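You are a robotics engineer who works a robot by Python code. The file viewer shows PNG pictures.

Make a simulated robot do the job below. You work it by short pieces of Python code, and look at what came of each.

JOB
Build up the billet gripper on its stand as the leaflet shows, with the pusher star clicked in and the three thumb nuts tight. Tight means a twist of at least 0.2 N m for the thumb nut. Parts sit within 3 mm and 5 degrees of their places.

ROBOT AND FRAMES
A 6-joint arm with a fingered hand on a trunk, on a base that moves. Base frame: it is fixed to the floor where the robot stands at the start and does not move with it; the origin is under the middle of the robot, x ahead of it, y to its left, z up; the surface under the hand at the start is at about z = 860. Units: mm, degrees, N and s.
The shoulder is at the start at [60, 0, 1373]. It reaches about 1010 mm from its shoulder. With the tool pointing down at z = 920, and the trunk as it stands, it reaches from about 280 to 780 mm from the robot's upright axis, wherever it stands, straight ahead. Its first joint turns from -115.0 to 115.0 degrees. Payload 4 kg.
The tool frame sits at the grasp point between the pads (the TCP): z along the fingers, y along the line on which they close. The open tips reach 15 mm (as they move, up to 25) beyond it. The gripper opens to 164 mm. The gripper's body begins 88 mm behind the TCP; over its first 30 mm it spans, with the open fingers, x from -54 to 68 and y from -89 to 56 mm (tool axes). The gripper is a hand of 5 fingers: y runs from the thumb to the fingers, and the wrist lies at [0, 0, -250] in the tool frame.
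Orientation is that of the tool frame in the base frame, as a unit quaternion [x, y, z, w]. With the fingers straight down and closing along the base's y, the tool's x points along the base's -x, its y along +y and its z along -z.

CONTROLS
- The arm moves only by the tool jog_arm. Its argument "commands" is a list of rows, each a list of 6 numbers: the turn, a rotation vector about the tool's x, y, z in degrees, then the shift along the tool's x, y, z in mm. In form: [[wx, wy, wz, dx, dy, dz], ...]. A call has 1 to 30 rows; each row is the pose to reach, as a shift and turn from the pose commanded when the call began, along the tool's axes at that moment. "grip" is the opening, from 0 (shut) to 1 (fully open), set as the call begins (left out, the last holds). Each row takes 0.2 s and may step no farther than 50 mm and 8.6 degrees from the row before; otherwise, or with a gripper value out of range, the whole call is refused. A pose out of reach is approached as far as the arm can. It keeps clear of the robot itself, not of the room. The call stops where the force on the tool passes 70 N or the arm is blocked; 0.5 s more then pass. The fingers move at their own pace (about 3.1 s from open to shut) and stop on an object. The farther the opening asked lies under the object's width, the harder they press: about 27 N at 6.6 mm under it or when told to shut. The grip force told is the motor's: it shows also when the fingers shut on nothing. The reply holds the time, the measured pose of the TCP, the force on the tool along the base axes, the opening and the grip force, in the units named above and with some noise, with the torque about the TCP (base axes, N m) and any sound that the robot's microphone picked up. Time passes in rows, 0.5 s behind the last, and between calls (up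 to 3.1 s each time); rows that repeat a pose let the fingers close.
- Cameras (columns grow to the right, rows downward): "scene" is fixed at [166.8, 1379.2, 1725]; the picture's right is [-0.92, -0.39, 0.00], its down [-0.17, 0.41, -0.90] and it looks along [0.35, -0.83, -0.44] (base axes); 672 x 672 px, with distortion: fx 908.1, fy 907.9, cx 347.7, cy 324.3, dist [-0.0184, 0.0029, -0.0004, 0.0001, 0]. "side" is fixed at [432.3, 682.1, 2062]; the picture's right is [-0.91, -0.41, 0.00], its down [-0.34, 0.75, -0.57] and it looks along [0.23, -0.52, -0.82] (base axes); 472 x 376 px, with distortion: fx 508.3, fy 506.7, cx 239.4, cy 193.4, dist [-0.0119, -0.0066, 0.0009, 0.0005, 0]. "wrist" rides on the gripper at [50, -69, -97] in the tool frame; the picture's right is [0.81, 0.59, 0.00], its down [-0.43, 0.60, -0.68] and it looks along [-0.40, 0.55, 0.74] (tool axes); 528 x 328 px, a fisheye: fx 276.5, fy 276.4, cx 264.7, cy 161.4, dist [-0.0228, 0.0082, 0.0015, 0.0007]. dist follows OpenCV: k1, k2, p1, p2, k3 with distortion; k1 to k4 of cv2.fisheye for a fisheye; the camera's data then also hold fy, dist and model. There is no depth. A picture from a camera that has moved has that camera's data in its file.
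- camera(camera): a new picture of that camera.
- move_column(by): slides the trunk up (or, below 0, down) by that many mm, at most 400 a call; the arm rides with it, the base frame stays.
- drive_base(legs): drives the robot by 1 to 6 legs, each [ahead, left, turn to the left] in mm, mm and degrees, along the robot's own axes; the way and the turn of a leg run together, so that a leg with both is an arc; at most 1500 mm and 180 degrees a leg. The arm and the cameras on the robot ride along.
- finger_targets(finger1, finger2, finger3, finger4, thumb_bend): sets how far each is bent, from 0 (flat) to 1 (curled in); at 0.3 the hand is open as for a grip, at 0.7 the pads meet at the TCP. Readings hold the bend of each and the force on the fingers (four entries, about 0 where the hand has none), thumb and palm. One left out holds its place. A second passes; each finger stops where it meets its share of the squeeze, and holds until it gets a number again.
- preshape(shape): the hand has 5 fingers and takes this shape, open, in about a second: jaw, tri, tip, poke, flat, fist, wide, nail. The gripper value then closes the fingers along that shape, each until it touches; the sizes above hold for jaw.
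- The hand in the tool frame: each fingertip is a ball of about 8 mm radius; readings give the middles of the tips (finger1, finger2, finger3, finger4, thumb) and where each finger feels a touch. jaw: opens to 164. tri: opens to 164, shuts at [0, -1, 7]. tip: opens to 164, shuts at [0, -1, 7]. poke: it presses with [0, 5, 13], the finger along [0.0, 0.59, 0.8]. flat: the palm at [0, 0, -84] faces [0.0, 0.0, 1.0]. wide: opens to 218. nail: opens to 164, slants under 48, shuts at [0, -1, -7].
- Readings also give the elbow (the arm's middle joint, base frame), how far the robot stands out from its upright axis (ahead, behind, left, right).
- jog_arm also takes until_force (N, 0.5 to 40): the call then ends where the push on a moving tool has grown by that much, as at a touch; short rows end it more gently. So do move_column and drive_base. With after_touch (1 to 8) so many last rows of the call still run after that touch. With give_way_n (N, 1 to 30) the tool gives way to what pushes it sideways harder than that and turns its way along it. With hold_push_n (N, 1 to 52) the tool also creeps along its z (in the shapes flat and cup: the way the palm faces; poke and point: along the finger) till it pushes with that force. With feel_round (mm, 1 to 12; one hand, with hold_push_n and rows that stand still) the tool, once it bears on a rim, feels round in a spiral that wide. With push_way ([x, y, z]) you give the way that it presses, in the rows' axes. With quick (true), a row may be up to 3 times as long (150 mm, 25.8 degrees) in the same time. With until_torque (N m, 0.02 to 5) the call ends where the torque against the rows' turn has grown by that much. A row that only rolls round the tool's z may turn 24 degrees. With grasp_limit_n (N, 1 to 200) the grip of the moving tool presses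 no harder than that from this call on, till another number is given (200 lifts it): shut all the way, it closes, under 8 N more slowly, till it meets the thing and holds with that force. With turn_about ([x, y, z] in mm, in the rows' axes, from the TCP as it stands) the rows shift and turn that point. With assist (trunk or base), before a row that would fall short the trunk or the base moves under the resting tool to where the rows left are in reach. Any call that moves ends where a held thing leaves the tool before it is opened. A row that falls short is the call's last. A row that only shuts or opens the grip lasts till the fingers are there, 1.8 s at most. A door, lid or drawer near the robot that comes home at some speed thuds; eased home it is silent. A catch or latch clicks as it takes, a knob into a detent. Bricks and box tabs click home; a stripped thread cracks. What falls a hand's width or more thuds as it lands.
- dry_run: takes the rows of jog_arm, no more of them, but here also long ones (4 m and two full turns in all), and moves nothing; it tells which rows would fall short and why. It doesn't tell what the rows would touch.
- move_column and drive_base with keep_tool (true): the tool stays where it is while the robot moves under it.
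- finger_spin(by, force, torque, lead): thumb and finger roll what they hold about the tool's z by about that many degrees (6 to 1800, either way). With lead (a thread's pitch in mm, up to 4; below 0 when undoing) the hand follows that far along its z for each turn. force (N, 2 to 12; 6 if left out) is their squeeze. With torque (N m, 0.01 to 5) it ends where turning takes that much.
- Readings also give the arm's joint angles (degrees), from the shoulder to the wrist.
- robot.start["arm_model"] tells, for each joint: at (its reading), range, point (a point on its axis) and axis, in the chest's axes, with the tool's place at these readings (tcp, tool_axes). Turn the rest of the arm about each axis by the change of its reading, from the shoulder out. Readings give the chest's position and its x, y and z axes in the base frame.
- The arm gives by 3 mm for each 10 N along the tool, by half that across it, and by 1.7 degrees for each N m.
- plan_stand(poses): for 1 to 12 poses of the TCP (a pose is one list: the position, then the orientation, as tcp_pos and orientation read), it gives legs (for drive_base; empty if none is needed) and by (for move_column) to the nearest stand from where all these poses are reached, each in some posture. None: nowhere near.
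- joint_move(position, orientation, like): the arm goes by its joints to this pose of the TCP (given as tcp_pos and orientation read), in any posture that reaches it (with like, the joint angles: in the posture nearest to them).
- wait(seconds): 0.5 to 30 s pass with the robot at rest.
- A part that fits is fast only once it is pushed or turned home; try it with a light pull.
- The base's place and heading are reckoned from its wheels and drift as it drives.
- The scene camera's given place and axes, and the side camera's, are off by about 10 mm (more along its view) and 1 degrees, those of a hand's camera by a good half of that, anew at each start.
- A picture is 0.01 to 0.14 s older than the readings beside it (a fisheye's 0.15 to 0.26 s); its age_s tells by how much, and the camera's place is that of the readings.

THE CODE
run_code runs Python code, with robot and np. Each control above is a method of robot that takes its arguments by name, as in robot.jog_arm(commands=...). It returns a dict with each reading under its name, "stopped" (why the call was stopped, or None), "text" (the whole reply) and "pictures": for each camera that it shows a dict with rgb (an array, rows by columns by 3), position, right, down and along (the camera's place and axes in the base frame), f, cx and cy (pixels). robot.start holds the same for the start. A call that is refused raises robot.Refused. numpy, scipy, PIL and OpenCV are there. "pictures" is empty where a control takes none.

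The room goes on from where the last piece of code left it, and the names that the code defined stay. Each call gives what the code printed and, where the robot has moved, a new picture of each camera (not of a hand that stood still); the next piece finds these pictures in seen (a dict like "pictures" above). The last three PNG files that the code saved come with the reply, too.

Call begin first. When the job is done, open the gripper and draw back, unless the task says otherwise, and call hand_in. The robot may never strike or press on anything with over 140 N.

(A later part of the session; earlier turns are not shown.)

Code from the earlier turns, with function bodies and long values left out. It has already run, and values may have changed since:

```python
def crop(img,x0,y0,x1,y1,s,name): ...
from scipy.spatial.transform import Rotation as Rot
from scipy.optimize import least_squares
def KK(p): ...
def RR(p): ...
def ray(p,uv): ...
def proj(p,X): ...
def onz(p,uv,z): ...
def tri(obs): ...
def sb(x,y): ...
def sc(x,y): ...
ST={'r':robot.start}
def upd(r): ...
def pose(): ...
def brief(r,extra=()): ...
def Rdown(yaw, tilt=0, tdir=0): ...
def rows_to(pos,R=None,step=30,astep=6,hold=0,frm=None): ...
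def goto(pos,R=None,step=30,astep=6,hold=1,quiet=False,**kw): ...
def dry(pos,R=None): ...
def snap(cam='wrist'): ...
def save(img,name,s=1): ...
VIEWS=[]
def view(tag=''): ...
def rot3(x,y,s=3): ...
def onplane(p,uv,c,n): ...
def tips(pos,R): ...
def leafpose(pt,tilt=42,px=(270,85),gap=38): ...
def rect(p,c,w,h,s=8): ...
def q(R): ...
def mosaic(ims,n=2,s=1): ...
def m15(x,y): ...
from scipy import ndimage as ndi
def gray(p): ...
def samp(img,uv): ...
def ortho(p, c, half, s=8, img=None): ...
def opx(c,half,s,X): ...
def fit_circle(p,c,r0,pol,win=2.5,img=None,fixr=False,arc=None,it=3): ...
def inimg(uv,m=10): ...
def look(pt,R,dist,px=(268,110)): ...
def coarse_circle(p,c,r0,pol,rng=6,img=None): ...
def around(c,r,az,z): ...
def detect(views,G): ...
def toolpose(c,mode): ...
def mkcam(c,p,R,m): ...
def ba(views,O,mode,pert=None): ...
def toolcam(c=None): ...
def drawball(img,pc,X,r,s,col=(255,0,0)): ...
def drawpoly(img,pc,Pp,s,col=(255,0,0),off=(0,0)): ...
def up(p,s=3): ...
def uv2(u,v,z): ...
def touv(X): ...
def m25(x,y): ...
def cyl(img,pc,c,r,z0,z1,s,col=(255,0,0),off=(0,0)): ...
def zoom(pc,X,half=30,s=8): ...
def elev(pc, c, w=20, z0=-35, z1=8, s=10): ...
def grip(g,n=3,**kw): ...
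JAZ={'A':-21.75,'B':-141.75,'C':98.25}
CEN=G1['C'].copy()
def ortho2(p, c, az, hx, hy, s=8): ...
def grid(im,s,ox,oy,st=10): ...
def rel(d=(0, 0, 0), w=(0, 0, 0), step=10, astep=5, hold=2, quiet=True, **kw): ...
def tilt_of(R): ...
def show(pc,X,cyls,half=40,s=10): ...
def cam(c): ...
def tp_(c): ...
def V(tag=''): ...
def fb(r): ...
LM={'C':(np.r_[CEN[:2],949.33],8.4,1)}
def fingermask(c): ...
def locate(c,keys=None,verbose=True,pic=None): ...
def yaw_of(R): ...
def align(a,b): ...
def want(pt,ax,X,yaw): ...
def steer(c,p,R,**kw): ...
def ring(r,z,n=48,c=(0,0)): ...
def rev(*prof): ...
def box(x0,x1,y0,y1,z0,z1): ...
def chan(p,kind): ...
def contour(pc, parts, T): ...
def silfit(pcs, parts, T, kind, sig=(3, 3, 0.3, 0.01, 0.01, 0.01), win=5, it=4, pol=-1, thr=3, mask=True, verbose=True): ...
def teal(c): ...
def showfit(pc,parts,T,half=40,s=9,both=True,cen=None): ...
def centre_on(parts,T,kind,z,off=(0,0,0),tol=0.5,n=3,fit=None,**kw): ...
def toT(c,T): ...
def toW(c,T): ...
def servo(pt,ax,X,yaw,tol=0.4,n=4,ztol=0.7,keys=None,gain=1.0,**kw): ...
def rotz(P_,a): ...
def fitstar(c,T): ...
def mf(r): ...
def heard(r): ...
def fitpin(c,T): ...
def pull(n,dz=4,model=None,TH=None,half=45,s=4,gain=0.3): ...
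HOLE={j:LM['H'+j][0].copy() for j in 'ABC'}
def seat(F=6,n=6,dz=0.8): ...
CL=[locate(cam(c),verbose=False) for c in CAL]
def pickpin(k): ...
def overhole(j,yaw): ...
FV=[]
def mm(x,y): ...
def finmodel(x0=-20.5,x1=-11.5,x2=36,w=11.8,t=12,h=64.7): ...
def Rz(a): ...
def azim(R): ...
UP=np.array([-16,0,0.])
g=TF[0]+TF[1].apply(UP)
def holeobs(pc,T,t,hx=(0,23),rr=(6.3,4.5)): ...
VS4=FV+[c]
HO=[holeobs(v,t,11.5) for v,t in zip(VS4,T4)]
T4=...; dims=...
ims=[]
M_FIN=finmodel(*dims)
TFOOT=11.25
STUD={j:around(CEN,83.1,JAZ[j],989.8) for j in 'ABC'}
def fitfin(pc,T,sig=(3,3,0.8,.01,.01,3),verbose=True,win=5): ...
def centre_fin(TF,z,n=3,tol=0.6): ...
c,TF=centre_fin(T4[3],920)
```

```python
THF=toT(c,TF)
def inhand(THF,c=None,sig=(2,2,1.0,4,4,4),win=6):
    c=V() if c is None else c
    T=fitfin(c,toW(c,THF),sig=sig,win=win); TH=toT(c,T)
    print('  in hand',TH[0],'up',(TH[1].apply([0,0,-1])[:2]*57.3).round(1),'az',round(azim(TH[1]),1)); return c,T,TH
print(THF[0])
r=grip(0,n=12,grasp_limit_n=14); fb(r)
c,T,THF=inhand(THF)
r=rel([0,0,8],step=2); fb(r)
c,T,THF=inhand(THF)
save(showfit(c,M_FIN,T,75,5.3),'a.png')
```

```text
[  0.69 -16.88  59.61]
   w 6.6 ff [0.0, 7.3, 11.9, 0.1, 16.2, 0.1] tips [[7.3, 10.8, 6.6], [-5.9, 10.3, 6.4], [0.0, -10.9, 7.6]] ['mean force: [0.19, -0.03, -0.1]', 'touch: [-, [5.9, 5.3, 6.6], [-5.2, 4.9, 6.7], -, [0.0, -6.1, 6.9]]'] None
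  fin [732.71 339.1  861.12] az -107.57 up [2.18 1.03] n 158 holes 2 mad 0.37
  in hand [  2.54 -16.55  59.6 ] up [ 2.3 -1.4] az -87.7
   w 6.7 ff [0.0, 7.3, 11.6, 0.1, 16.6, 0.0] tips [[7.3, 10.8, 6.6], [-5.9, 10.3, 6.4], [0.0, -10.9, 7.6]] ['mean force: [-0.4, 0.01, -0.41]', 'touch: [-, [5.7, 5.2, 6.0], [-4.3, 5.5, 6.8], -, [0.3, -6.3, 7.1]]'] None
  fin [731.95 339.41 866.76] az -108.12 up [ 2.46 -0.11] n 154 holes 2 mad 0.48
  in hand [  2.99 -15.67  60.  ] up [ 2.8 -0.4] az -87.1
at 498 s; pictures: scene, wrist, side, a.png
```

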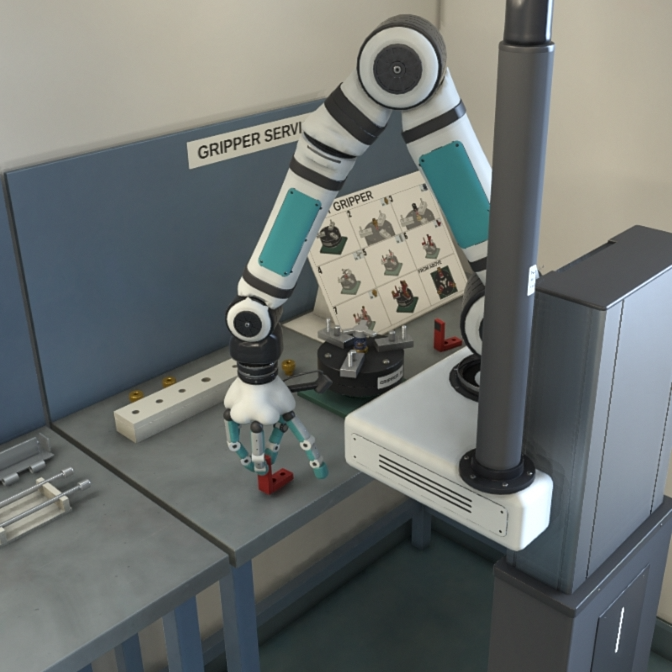

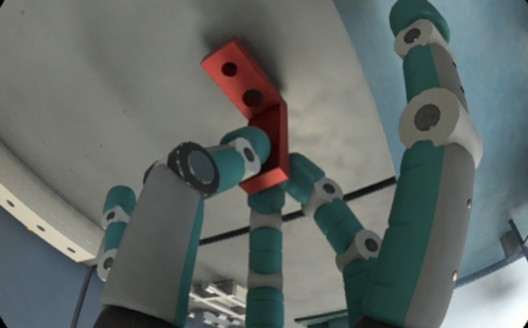

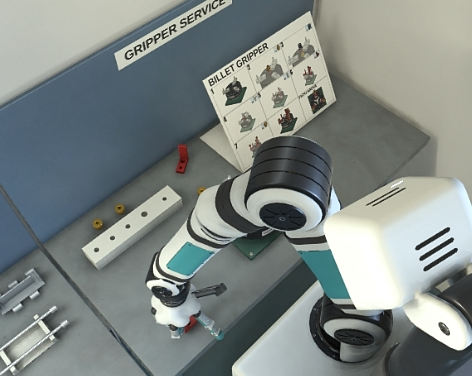

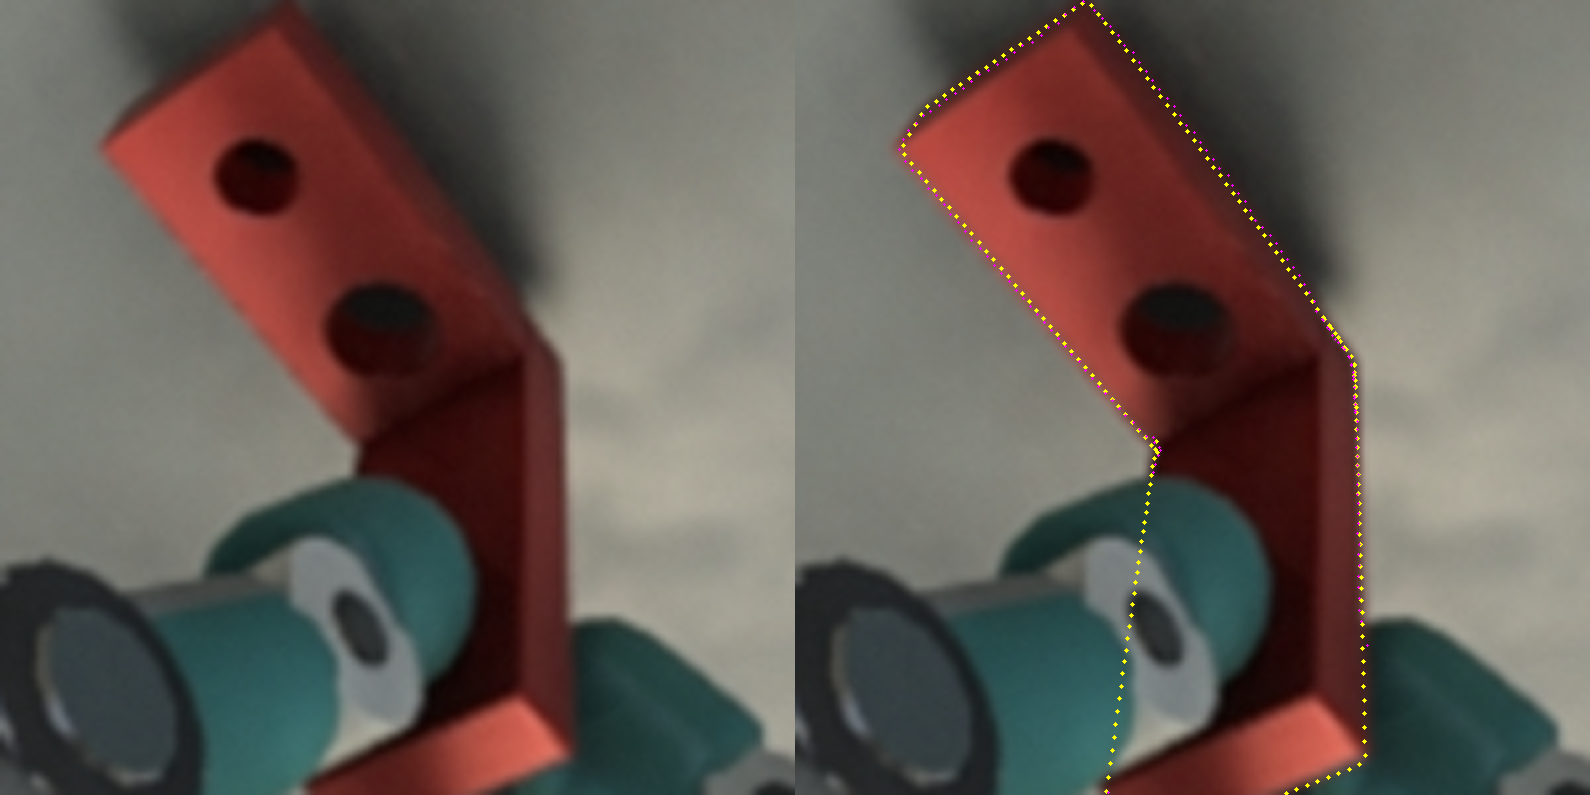

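```python
for i in (-3,-4,-5):
    cc=cam(VIEWS[i]); fitfin(cc,TF,sig=(2,2,1.0,4,4,4))
# richer fit with inner edges
def fin_edges(d=None):
    x0,x1,x2,w,t,h=(-20,-12,35.7,11.85,11.3,65.4) if d is None else d
    pr=[(x0,0),(x2,0),(x2,t),(x1,t),(x1,h),(x0,h)]; nr=[(0,-1),(1,0),(0,1),(1,0),(0,1),(-1,0)]; E=[]
    for i in range(6):
        a,b=pr[i],pr[(i+1)%6]; n=np.array([nr[i][0],0,nr[i][1]]); n0=np.array([nr[i-1][0],0,nr[i-1][1]])
        for sy in(-1,1): E.append((np.array([a[0],sy*w,a[1]]),np.array([b[0],sy*w,b[1]]),n,np.array([0,sy,0])))
        E.append((np.array([a[0],-w,a[1]]),np.array([a[0],w,a[1]]),n,n0))
    return E
def hidden(Xm,om):
    for lo,hi in ((np.array([-20,-11.85,0]),np.array([35.7,11.85,11.3])),(np.array([-20,-11.85,0]),np.array([-12,11.85,65.4]))):
        d=om-Xm; t0=(lo+0.3-Xm)/d; t1=(hi-0.3-Xm)/d
        if max(np.minimum(t0,t1).max(),0)<np.maximum(t0,t1).min(): return True
    return False
def fitfin2(pc,T,sig=(2,2,1.5,4,4,4),verbose=True,win=3,use_holes=True):
    p0,R0=T; sg=np.array(sig,float); x=np.zeros(6); mk=lambda x:(p0+x[:3],Rot.from_rotvec(np.radians(x[3:]))*R0)
    rgb=pc['rgb'].astype(np.float32); red=chan(pc,'red'); tl=ndi.binary_dilation(teal(pc),iterations=3)
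    for it in range(3):
        p,R=mk(x); om=R.inv().apply(pc['position']-p); Xs=[];Ns=[];sil=[]
        for a,b,n1,n2 in fin_edges():
            v1,v2=(om-a)@n1>0,(om-a)@n2>0
            if not(v1 or v2): continue
            L=np.linalg.norm(b-a)
            for t in np.arange(1.5,L-1.4,1.2)/L:
                X=a+t*(b-a)
                if hidden(X,om): continue
                Xs.append(X);Ns.append((b-a)/L);sil.append(v1!=v2)
        Xs=np.array(Xs);sil=np.array(sil);U=proj(pc,p+R.apply(Xs));Tn=proj(pc,p+R.apply(Xs+np.array(Ns)*.5))-U;Tn/=np.linalg.norm(Tn,axis=1)[:,None];N=np.c_[Tn[:,1],-Tn[:,0]]
        ts=np.linspace(-win,win,int(win*8)+1);S=U[:,None]+N[:,None]*ts[None,:,None]
        gr=np.sqrt(sum(np.gradient(ndi.gaussian_filter1d(samp(rgb[...,k],S),2,axis=1),ts,axis=1)**2 for k in range(3)))
        j=gr.argmax(1);E=S[np.arange(len(S)),j]
        rd=np.maximum(samp(red,U+N*2.5),samp(red,U-N*2.5))
        ok=(j>0)&(j<len(ts)-1)&(gr.max(1)>7)&(rd>35)&(ndi.map_coordinates(tl.astype(float),[E[:,1],E[:,0]],order=0,mode='nearest')<.5)
        X,E,N=Xs[ok],E[ok],N[ok]
        ho=holeobs(pc,mk(x),TFOOT) if use_holes else []
        def f(x):
            p,R=mk(x); return np.concatenate([((proj(pc,p+R.apply(X))-E)*N).sum(1)/0.5]+[(proj(pc,p+R.apply([x_,0,TFOOT]))-u)/0.12 for x_,u in ho]+[x/sg])
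        s=least_squares(f,x,loss='soft_l1',x_scale=np.minimum(sg,1));x=s.x;win=max(1.5,win*.7)
    T=mk(x);ST['edges']=[(pc,X,E,N)]
    if verbose: print('  fin2',T[0],'az',round(azim(T[1]),2),'up',(T[1].apply([0,0,1])[:2]*57.3).round(2),'n',len(X),'holes',len(ho),'mad',np.median(np.abs(s.fun[:len(X)]*0.5)).round(2))
    return T
for i in (-3,-4,-5):
    cc=cam(VIEWS[i]); fitfin2(cc,TF)
T=fitfin2(c,T); TH=toT(c,T); print(TH[0],TH[1].apply([0,0,-1])[:2]*57.3,azim(TH[1]))
save(showfit(c,M_FIN,T,80,5),'a.png')
```

```text
fin [734.54 338.23 860.52] az -105.61 up [0.69 0.8 ] n 180 holes 2 mad 0.32
  fin [734.62 338.78 858.79] az -105.46 up [0.69 0.57] n 185 holes 2 mad 0.33
  fin [734.51 337.81 858.59] az -105.28 up [0.17 0.34] n 174 holes 2 mad 0.31
  fin2 [734.39 338.17 860.64] az -105.21 up [0.22 0.08] n 319 holes 2 mad 0.22
  fin2 [734.46 338.66 859.03] az -105.17 up [ 0.16 -0.19] n 318 holes 2 mad 0.21
  fin2 [734.3  337.82 858.69] az -105.18 up [0.31 0.02] n 339 holes 2 mad 0.23
  fin2 [731.99 339.45 866.71] az -107.34 up [ 1.54 -1.7 ] n 284 holes 2 mad 0.21
[  2.96 -15.63  60.05] [2.33 1.34] -87.90162737631609
at 498 s; pictures: a.png
```

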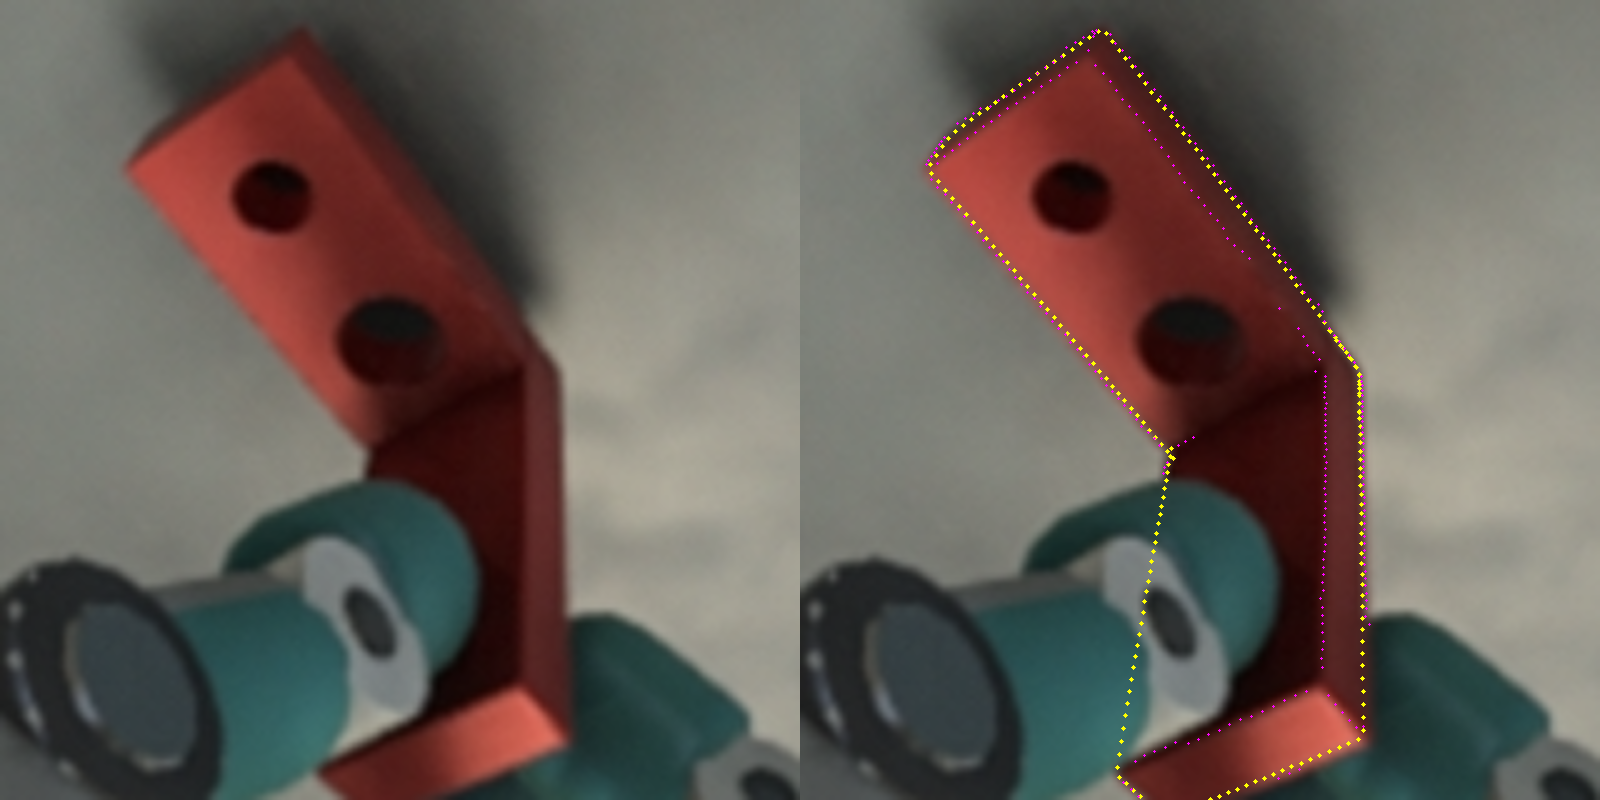

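```python
THF=TH
def inhand(THF,c=None,verbose=True):
    c=V() if c is None else c
    T=toW(c,THF)
    T=fitfin(c,T,sig=(2,2,1,2,2,3),win=4,verbose=False); T=fitfin2(c,T,verbose=False); TH=toT(c,T)
    if verbose: print('  in hand',TH[0],'up',(TH[1].apply([0,0,-1])[:2]*57.3).round(1),'az',round(azim(TH[1]),1),'n',len(ST['edges'][0][1]))
    return c,T,TH
def handpose(THF,Tw):
    R=Tw[1]*THF[1].inv(); return Tw[0]-R.apply(THF[0]),R
LM['STAR']=(np.r_[CEN[:2],998.0],13.5,0)
r=rel([0,0,150],step=15); fb(r)
j='B'; H=HOLE[j]
p,R=handpose(THF,(H+[0,0,60],Rz(JAZ[j])))
r=goto(p,R,step=20,hold=2); fb(r); print(r['joint angles'])
c=locate(V(),pic='c.png'); c,T,THF=inhand(THF,c); print(T[0]-H,azim(T[1])-JAZ[j])
save(up(c,3),'a.png')
```

```text
w 6.8 ff [0.1, 7.5, 11.2, 0.0, 16.9, 0.1] tips [[7.1, 9.6, 5.3], [-7.1, 8.7, 7.3], [0.0, -10.9, 7.6]] ['mean force: [-0.02, 0.18, -0.22]', 'touch: [-, [5.8, 5.7, 5.4], [-5.5, 3.8, 7.0], -, [-0.4, -5.5, 7.1]]'] None
t=506.7 pos=[678.3, -17.2, 1085.0] q=[0.419, 0.908, -0.02, 0.01] F=[-0.3, 0.4, -1.4] T=[0.0, -0.01, 0.01] w=5.8 ff=14.1 stop=None mean force: [0.0, -0.21, -0.6] | touch: [-, [7.5, 4.7, 6.0], [-6.0, 4.0, 8.0], -, [-0.3, -6.4, 7.9]] | joints allow a turn about the tool's z of: [250.0, -80.0]
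   w 5.8 ff [0.0, 6.9, 10.8, 0.1, 16.5, 0.0] tips [[7.1, 9.9, 6.6], [-7.1, 8.7, 7.3], [0.0, -10.9, 7.6]] ['mean force: [0.0, -0.21, -0.6]', 'touch: [-, [7.5, 4.7, 6.0], [-6.0, 4.0, 8.0], -, [-0.3, -6.4, 7.9]]'] None
[24.4, 3.6, 0.0, 124.4, -2.2, 50.1, -84.4]
loc ['SA', 'SB', 'SC', 'STAR'] corr [-0.82 -1.23 -0.33  0.    0.05 -0.16] res 0.29 P [ 677.92  -18.8  1084.13] tilt [2.56 0.02] yaw -49.72
  in hand [  2.91 -14.86  60.44] up [1.8 3.4] az -87.8 n 297
[ 0.9  -1.72 60.45] -0.08104167782454397
at 507 s; pictures: scene, wrist, side, c.png, a.png
```

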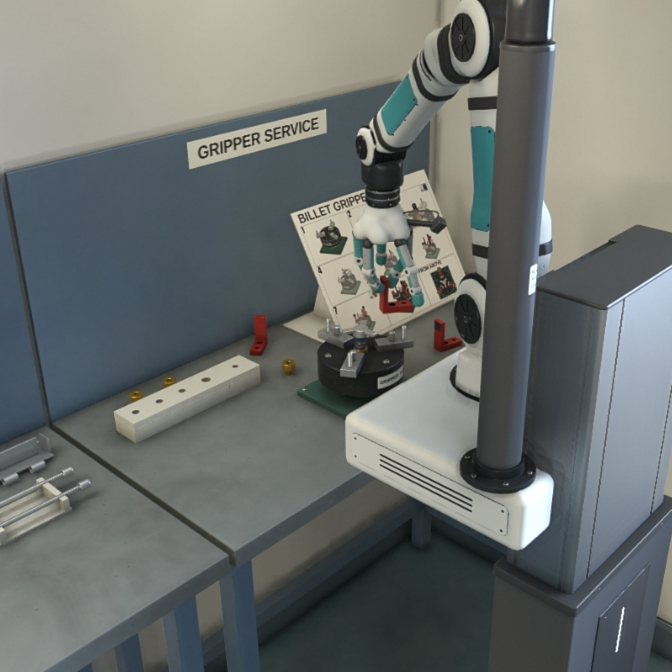

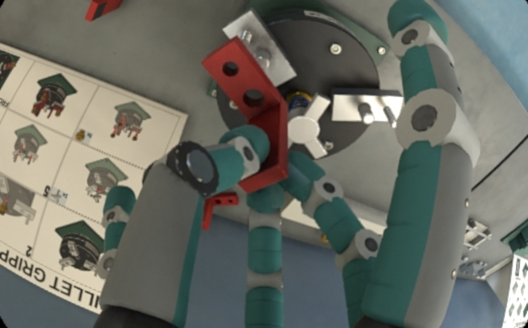

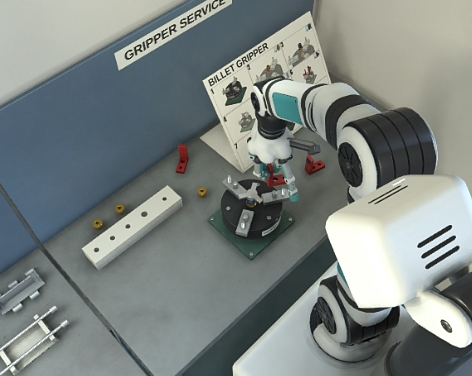

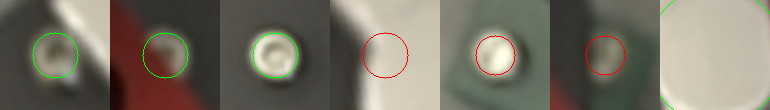

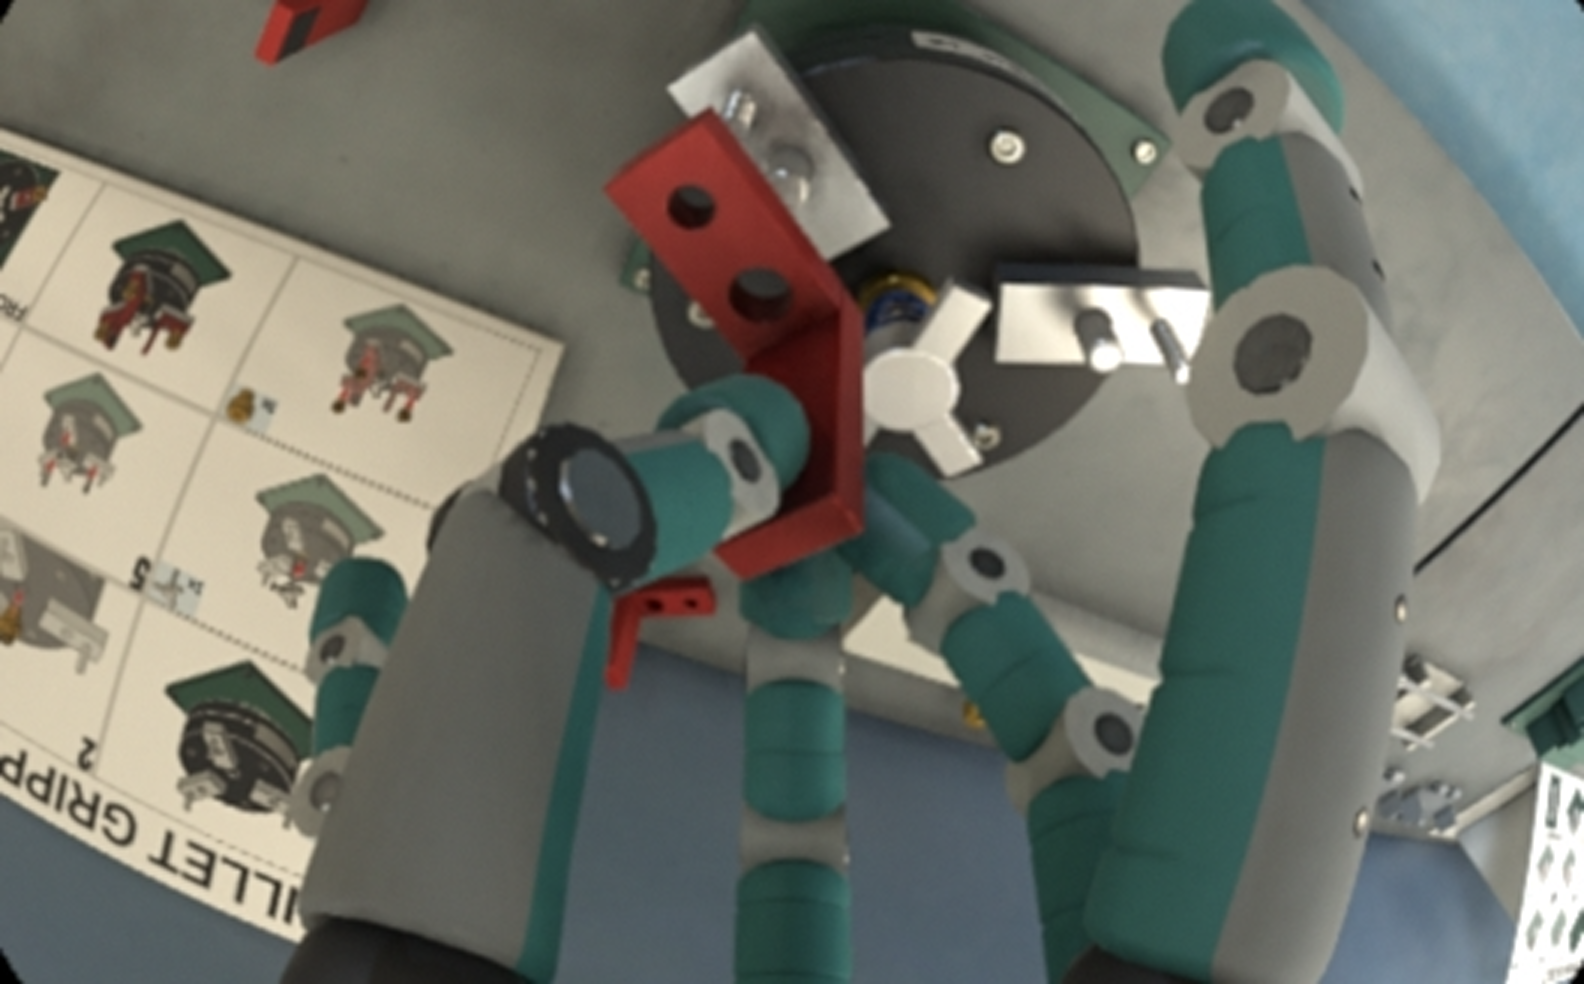

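```python
def servo_fin(THF,j,dz,n=4,tol=0.4,atol=0.6,ztol=1.0,gain=0.8,keys=None):
    Tw=(HOLE[j]+[0,0,dz],Rz(JAZ[j]))
    for i in range(n+1):
        c=locate(V(),keys=keys,verbose=(i==0)); c,T,THF=inhand(THF,c,verbose=False)
        ep=T[0]-Tw[0]; es=T[0]+T[1].apply([23,0,0])-Tw[0]-Tw[1].apply([23,0,0]); w=np.degrees((Tw[1]*T[1].inv()).as_rotvec())
        print('  pin',ep,'stud',es,'rot',w,'| hand',THF[0],(THF[1].apply([0,0,-1])[:2]*57.3).round(1),'F',mf(ST['r']))
        if i==n or (max(np.linalg.norm(ep[:2]),np.linalg.norm(es[:2]))<tol and abs(ep[2])<ztol and np.abs(w).max()<atol): break
        if np.abs(w).max()<atol*0.7: r=rel(-(ep+es)/2*(gain if i else 1),step=5,until_force=3)
        else:
            p,R=handpose(THF,Tw); r=steer(c,p,R,step=5,until_force=3)
        if r['stopped']: break
    return c,T,THF
def showjaw(c,j,T,half=55,s=7):
    im,off=zoom(c,HOLE[j]+Rz(JAZ[j]).apply([10,0,T[0][2]-HOLE[j][2]]),half,s); raw=im.copy()
    cyl(im,c,STUD[j],3.8,963.6,989.3,s,(0,255,0),off); cyl(im,c,HOLE[j],6,963.6,981,s,(0,255,0),off)
    for x_,r0 in((0,6.3),(23,4.5)):
        for z in (0,TFOOT): drawpoly(im,c,T[0]+T[1].apply(np.vstack([ring(r0,z,c=(x_,0))]*2)),s,(255,255,0),off)
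    drawpoly(im,c,HOLE[j]+Rz(JAZ[j]).apply([[-30,-14,0],[38,-14,0],[38,14,0],[-30,14,0],[-30,-14,0]]),s,(0,255,255),off)
    return np.hstack([raw,im])
c,T,THF=servo_fin(THF,'B',40,n=2,tol=0.8)
c,T,THF=servo_fin(THF,'B',29.5)
save(showjaw(c,'B',T),'a.png')
```

```text
loc ['SA', 'SB', 'SC', 'STAR'] corr [-0.91 -1.3  -0.09  0.01  0.06 -0.12] res 0.18 P [ 677.84  -18.86 1084.37] tilt [2.56 0.02] yaw -49.68
  pin [ 0.8  -1.8  20.71] stud [ 0.79 -1.77 20.03] rot [-0.97  1.4   0.07] | hand [  2.91 -14.87  60.42] [1.8 3.3] F [ 0.   -0.21 -0.6 ]
  pin [ 0.86  0.72 -0.53] stud [ 0.86  0.73 -0.91] rot [-0.53  0.78  0.02] | hand [  3.06 -14.73  60.02] [1.7 3.8] F [-0.09  0.17 -0.8 ]
  pin [-0.06  0.15 -1.04] stud [-0.07  0.17 -1.05] rot [0.26 0.23 0.04] | hand [  3.04 -14.64  60.04] [1.7 3.9] F [ 0.31 -0.13 -1.09]
loc ['SB', 'SC', 'P1'] corr [ 0.09 -0.71  0.09 -0.03 -0.02 -0.11] res 0.09 P [ 678.58  -15.66 1061.64] tilt [ 4.03 -1.64] yaw -49.69
  pin [-0.05  0.1   9.38] stud [-0.06  0.1   9.4 ] rot [0.31 0.18 0.01] | hand [  2.99 -14.64  60.19] [1.7 3.8] F [ 0.31 -0.13 -1.09]
  pin [-0.69  0.27  0.87] stud [-0.69  0.26  1.06] rot [ 0.66 -0.07 -0.02] | hand [  3.07 -15.18  59.66] [1.5 3.5] F [-0.11 -0.14 -0.88]
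  pin [ 0.19 -0.26  1.21] stud [ 0.18 -0.25  1.33] rot [ 0.16 -0.26  0.05] | hand [  3.08 -15.2   59.56] [1.5 3.5] F [ 0.11 -0.08 -0.71]
  pin [-0.35  0.37  0.35] stud [-0.36  0.39  0.36] rot [0.04 0.   0.06] | hand [  3.17 -15.33  59.2 ] [1.4 3.7] F [ 0.05 -0.05 -0.55]
  pin [0.37 0.04 0.07] stud [0.39 0.02 0.1 ] rot [ 0.13  0.02 -0.09] | hand [  3.19 -15.38  59.15] [1.4 3.7] F [ 0.12  0.22 -0.87]
at 514 s; pictures: scene, wrist, side, a.png
```

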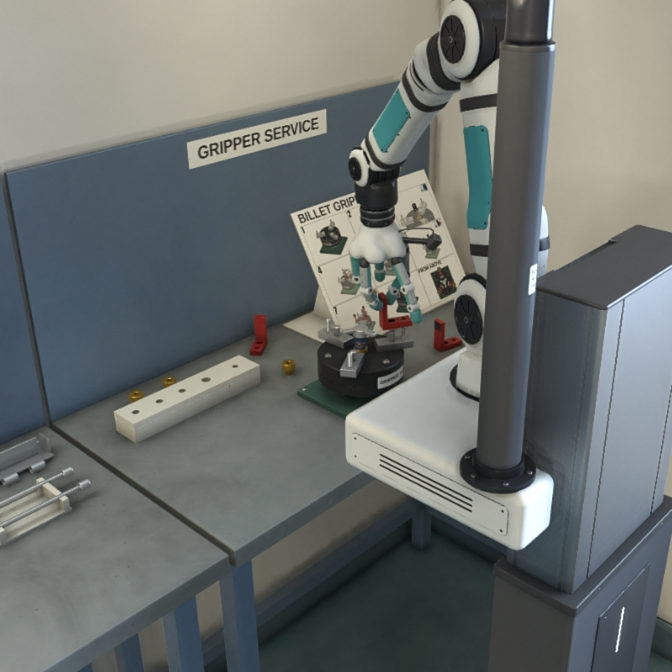

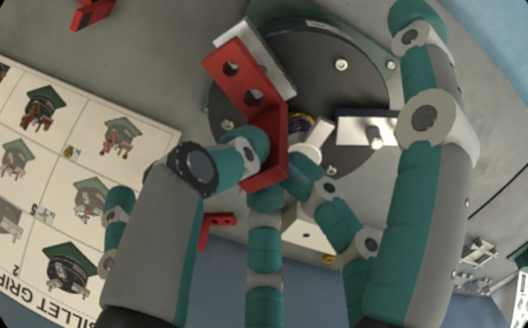

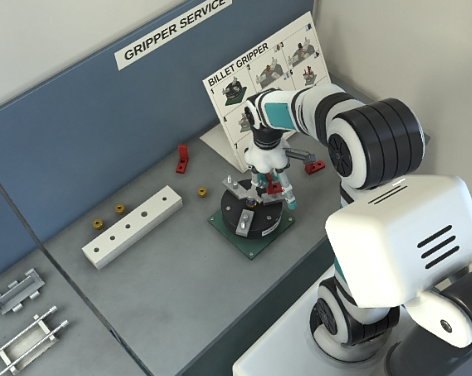

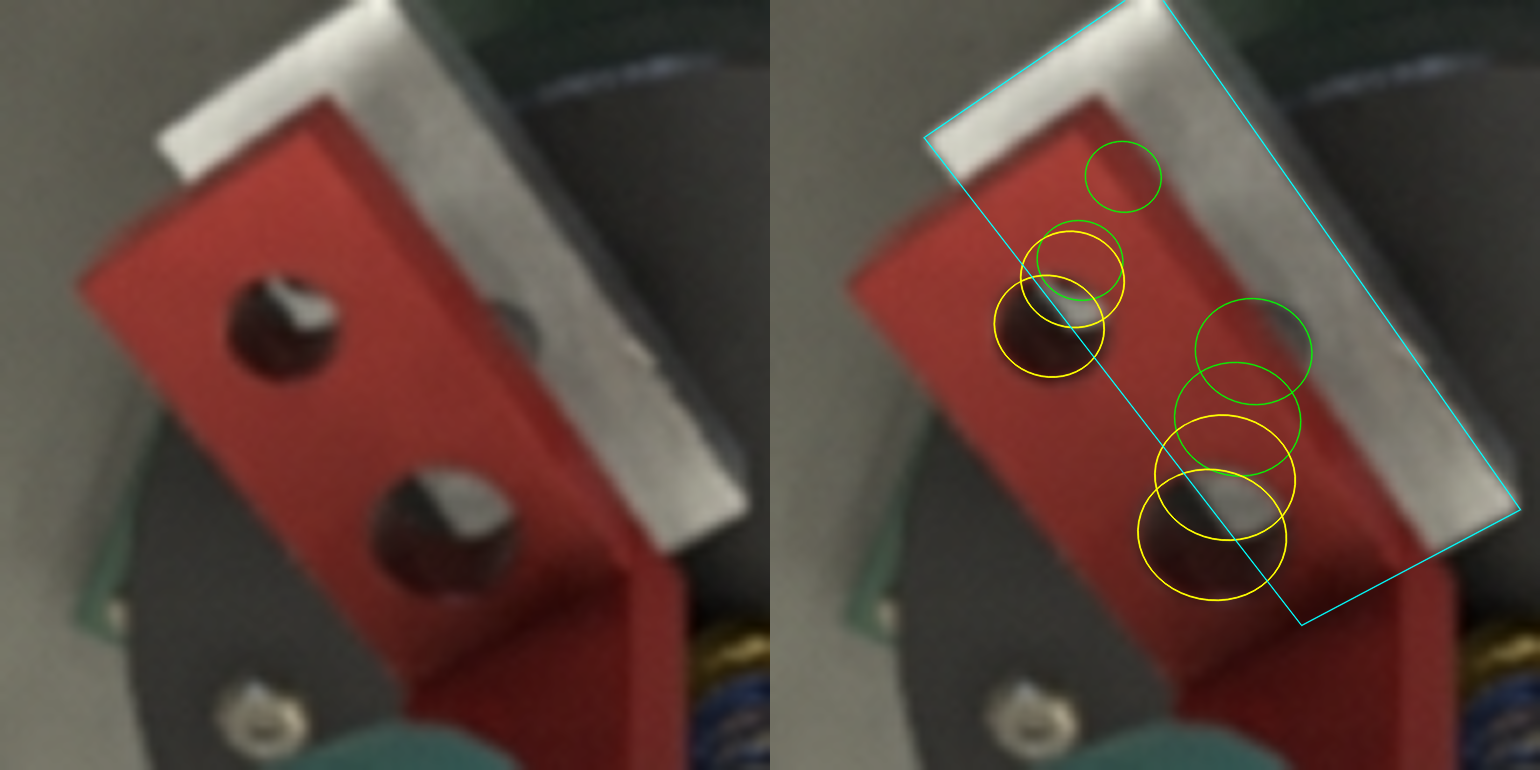

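```python
def status(THF,j):
    c=locate(V(),verbose=False); c,T,THF=inhand(THF,c,verbose=False); Tw=(HOLE[j],Rz(JAZ[j]))
    ep=T[0]-Tw[0]; es=T[0]+T[1].apply([23,0,0])-Tw[0]-Tw[1].apply([23,0,0]); w=np.degrees((Tw[1]*T[1].inv()).as_rotvec())
    print('  pin',ep,'stud',es,'rot',w,'| hand',THF[0],(THF[1].apply([0,0,-1])[:2]*57.3).round(1),'F',mf(ST['r']),heard(ST['r']))
    return c,T,THF,ep
r=rel([-0.2,0,-9],step=1,until_force=3); c,T,THF,ep=status(THF,'B')
if not r['stopped']:
    r=rel([0,0,-ep[2]-2],step=1,until_force=3); c,T,THF,ep=status(THF,'B')
save(showjaw(c,'B',T),'a.png')
```

```text
t=516.3 pos=[680.6, -16.9, 1047.0] q=[0.419, 0.908, -0.034, -0.002] F=[0.2, -0.2, -1.1] T=[0.01, 0.0, 0.02] w=6.5 ff=13.5 stop=stopped in row 7: the force on the tool changed by as much as was asked; the commanded pose now lies on the row's line, as far along as the tool got touch: [-, [7.4, 5.1, 5.8], [-5.9, 4.1, 7.9], -, [-0.3, -5.8, 7.0]] | joints allow a turn about the tool's z of: [250.0, -90.0] | stopped in row 7: the force on the tool changed by as much as was asked; the commanded pose now lies on the row's line, as far along as the tool got
  pin [-0.3  -1.56 25.94] stud [-0.34 -1.5  26.43] rot [ 0.98 -0.79  0.17] | hand [  3.01 -16.17  59.  ] [1.2 2.5] F [ 0.2 -0.2 -1.1] []
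at 516 s; pictures: scene, wrist, side, a.png
```

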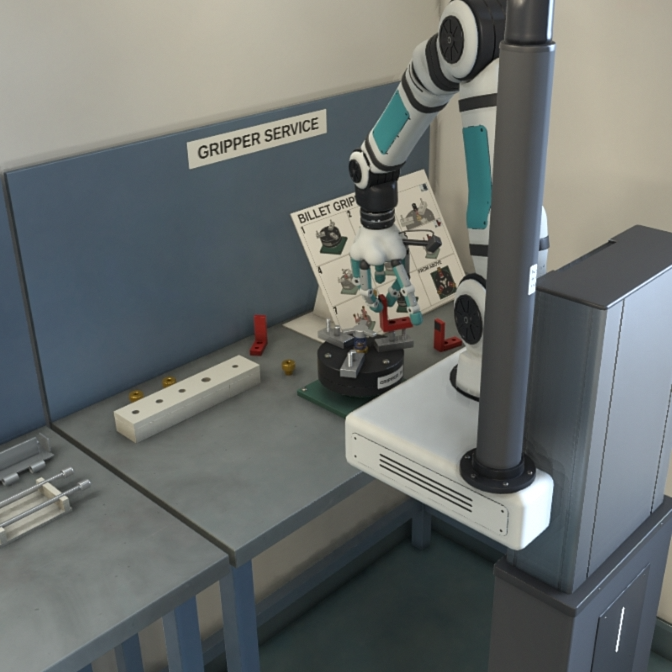

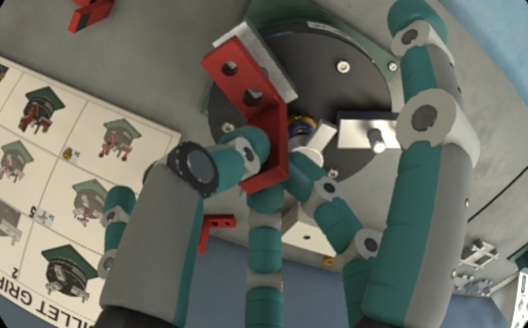

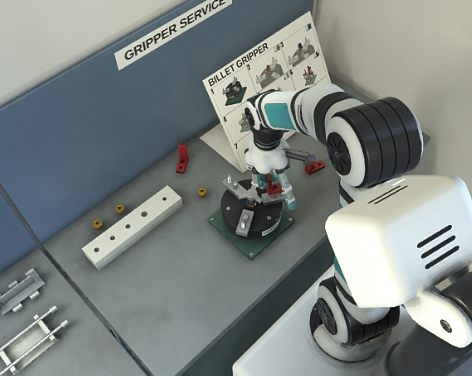

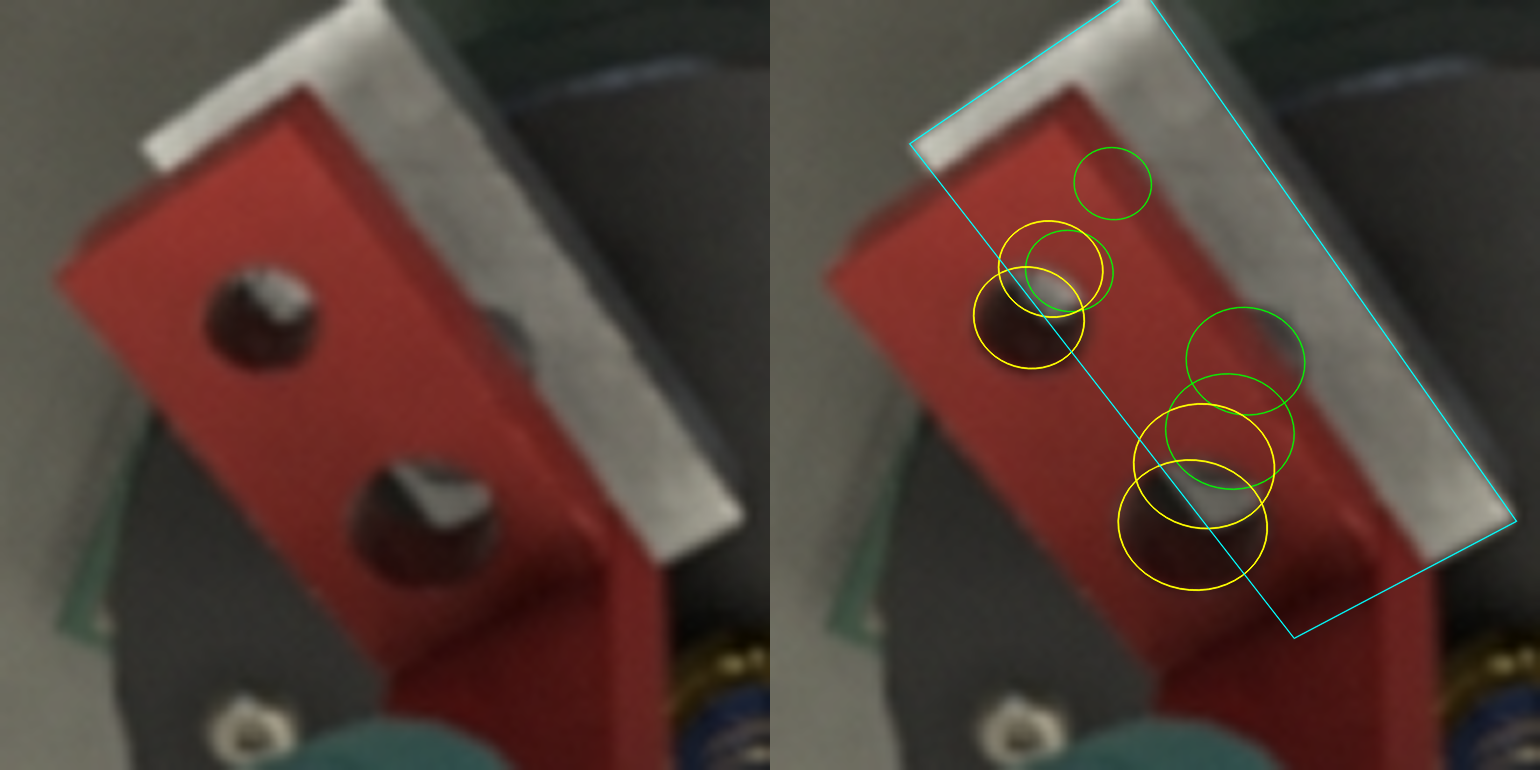

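```python
def creep(THF,j,until,dz=0.8,n=8,gain=0.8,F=3):
    c,T,THF,ep=status(THF,j)
    for i in range(n):
        es=T[0]+T[1].apply([23,0,0])-HOLE[j]-Rz(JAZ[j]).apply([23,0,0])
        if ep[2]<until: break
        e=np.r_[es[:2],0]; big=np.linalg.norm(e)>0.7
        r=rel(-e*gain+[0,0,0 if big else -dz],step=1,until_force=F)
        c,T,THF,ep=status(THF,j)
        if mf(r)[2]>F: break
    return c,T,THF,ep
c,T,THF,ep=creep(THF,'B',23)
save(showjaw(c,'B',T),'a.png')
```

```text
pin [-0.12 -1.51 25.71] stud [-0.16 -1.45 26.19] rot [ 0.97 -0.76  0.17] | hand [  2.95 -16.05  59.17] [1.2 2.5] F [ 0.2 -0.2 -1.1] []
  pin [-0.16 -0.29 26.42] stud [-0.21 -0.23 26.92] rot [ 1.05 -0.76  0.19] | hand [  2.94 -16.2   59.06] [1.2 2.5] F [-0.19  0.18 -0.65] []
  pin [-0.14 -0.05 25.32] stud [-0.17 -0.01 25.8 ] rot [ 1.02 -0.72  0.14] | hand [  2.98 -16.23  59.05] [1.2 2.5] F [-0.04  0.52 -0.35] []
  pin [-0.74  0.39 25.41] stud [-0.74  0.4  25.77] rot [ 1.01 -0.32 -0.01] | hand [  3.11 -16.58  58.28] [1.  2.8] F [ 0.15 -0.12 -0.74] []
  pin [ 0.22 -0.31 24.44] stud [ 0.2  -0.26 24.99] rot [ 1.04 -0.92  0.12] | hand [  2.98 -16.37  59.05] [1.3 2.3] F [-0.19  0.1  -0.86] []
  pin [-0.15  0.05 23.48] stud [-0.19  0.11 24.03] rot [ 1.15 -0.84  0.16] | hand [  2.88 -16.42  59.15] [1.2 2.2] F [-0.29  0.16 -0.45] []
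  pin [-0.02 -0.31 22.71] stud [-0.02 -0.29 23.3 ] rot [ 1.15 -0.94  0.03] | hand [  2.94 -16.52  59.01] [1.2 2.2] F [-0.29 -0.03 -0.45] []
at 523 s; pictures: scene, wrist, side, a.png
```

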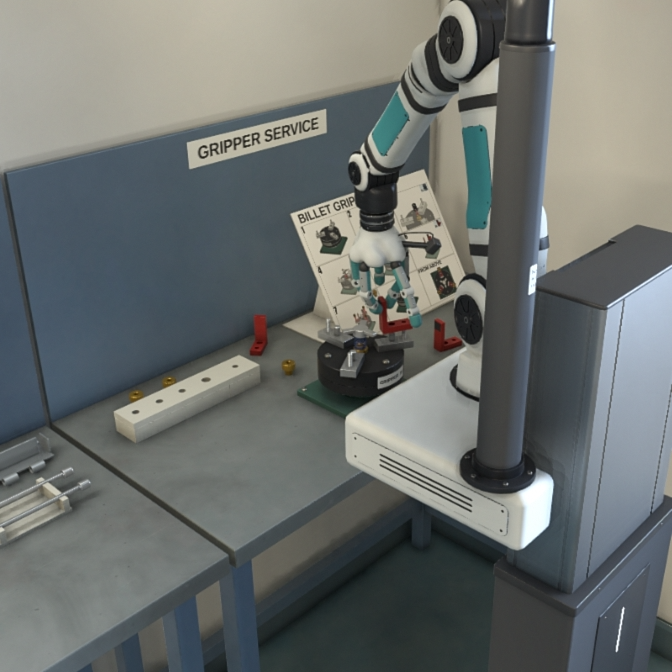

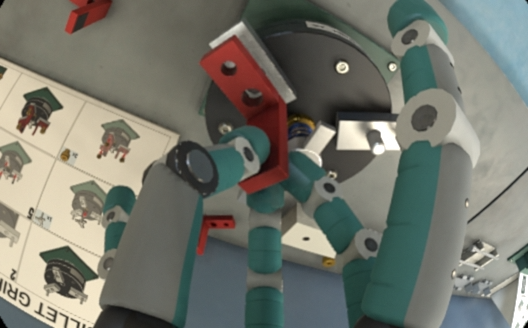

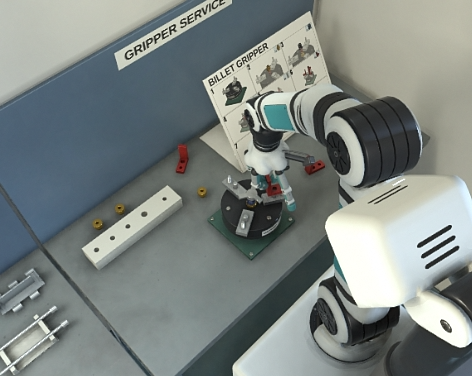

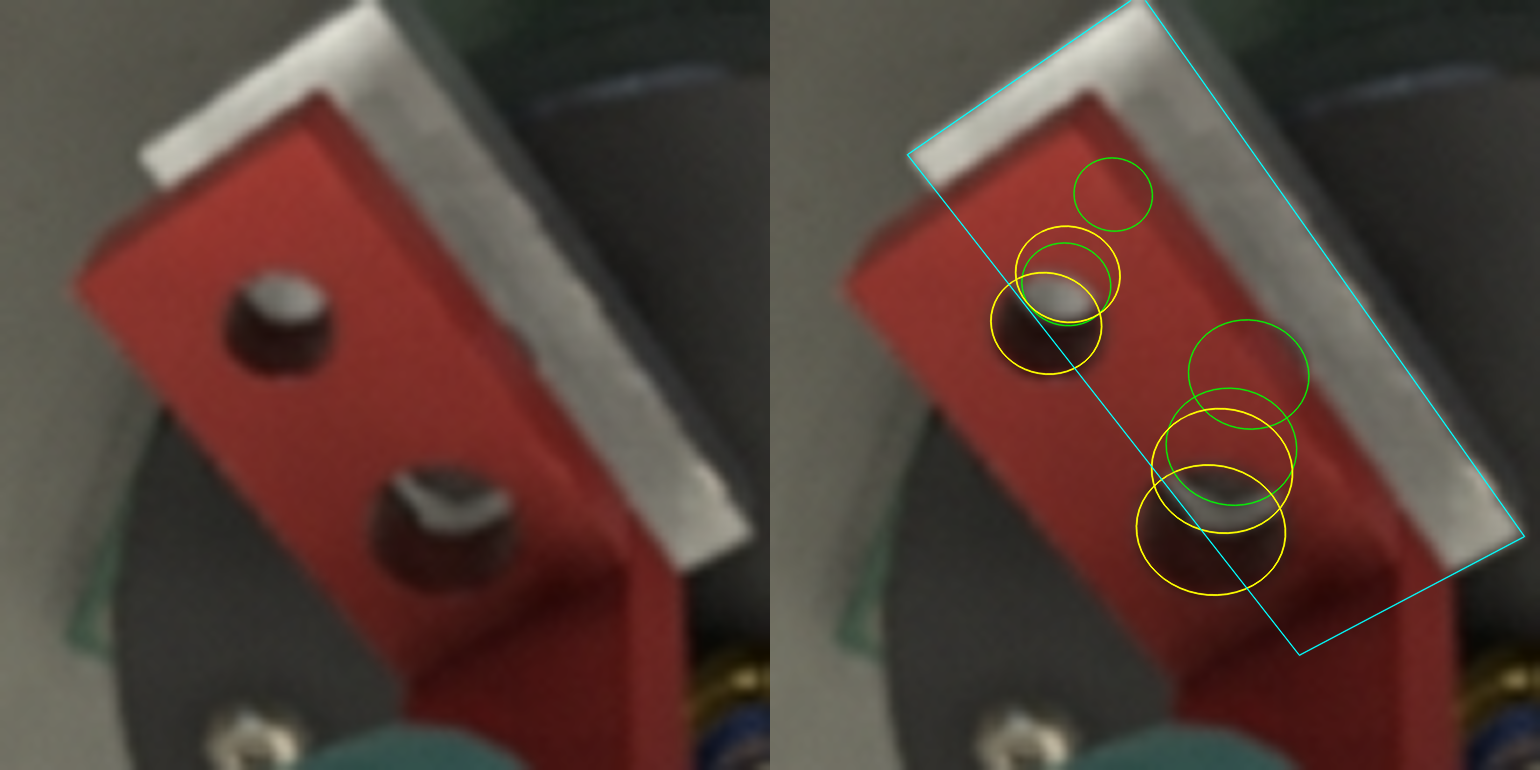

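```python
p,R=handpose(THF,(HOLE['B']+[0,0,21],Rz(JAZ['B'])))
r=steer(c,p,R,step=0.7,astep=0.5,until_force=3)
c,T,THF,ep=creep(THF,'B',15.5,dz=1.5,n=6)
if ep[2]<16:
    r=rel([0,0,-ep[2]-2],step=1,until_force=4); c,T,THF,ep=status(THF,'B')
save(showjaw(c,'B',T),'a.png')
```

```text
pin [ 0.18  0.69 21.87] stud [ 0.22  0.64 21.8 ] rot [-0.17  0.06 -0.16] | hand [  3.   -16.86  58.55] [1.2 2.2] F [-0.36  0.16 -0.67] []
  pin [-0.2   0.72 20.74] stud [-0.14  0.65 20.48] rot [-0.3   0.59 -0.24] | hand [  3.07 -16.89  58.15] [0.9 2.8] F [ 0.06 -0.41 -0.74] []
  pin [ 0.01  0.61 19.03] stud [ 0.03  0.61 18.47] rot [-1.21  0.83 -0.04] | hand [  3.67 -16.23  58.27] [1.4 3.5] F [-0.03  0.23 -0.62] []
  pin [-0.96 -0.46 17.63] stud [-0.99 -0.41 17.01] rot [-1.33  0.91  0.14] | hand [  3.68 -16.16  58.27] [1.4 3.6] F [ 0.18 -0.01 -0.4 ] []
  pin [-0.37 -0.86 17.61] stud [-0.36 -0.86 17.21] rot [-0.71  0.71 -0.02] | hand [  3.52 -16.64  57.84] [1.1 3.2] F [-0.16  0.15 -0.63] []
  pin [ 0.58 -0.12 16.69] stud [ 0.53 -0.06 16.56] rot [-0.41  0.11  0.18] | hand [  3.27 -16.55  58.61] [1.3 2.4] F [-0.39  0.14 -0.65] []
  pin [ 0.62  0.37 14.25] stud [ 0.62  0.37 13.88] rot [-0.64  0.67  0.01] | hand [  3.35 -16.51  58.25] [1.1 3.1] F [-0.02 -0.59 -0.82] []
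t=535.9 pos=[679.9, -16.4, 1023.6] q=[0.419, 0.908, -0.021, 0.001] F=[-0.9, 0.1, 0.4] T=[-0.01, 0.02, 0.0] w=6.2 ff=14.1 stop=stopped in row 17: the force on the tool changed by as much as was asked; the commanded pose now lies on the row's line, as far along as the tool got touch: [-, [7.6, 4.5, 6.5], [-5.5, 4.4, 7.2], -, [0.4, -6.8, 6.6]] | joints allow a turn about the tool's z of: [250.0, -90.0] | stopped in row 17: the force on the tool changed by as much as was asked; the commanded pose now lies on the row's line, as far along as the tool got
  pin [-0.77  0.49  4.32] stud [-0.73  0.46  3.75] rot [-0.99  1.02 -0.11] | hand [  3.92 -17.08  56.86] [1.1 3.5] F [-0.9  0.1  0.4] []
at 536 s; pictures: scene, wrist, side, a.png
```

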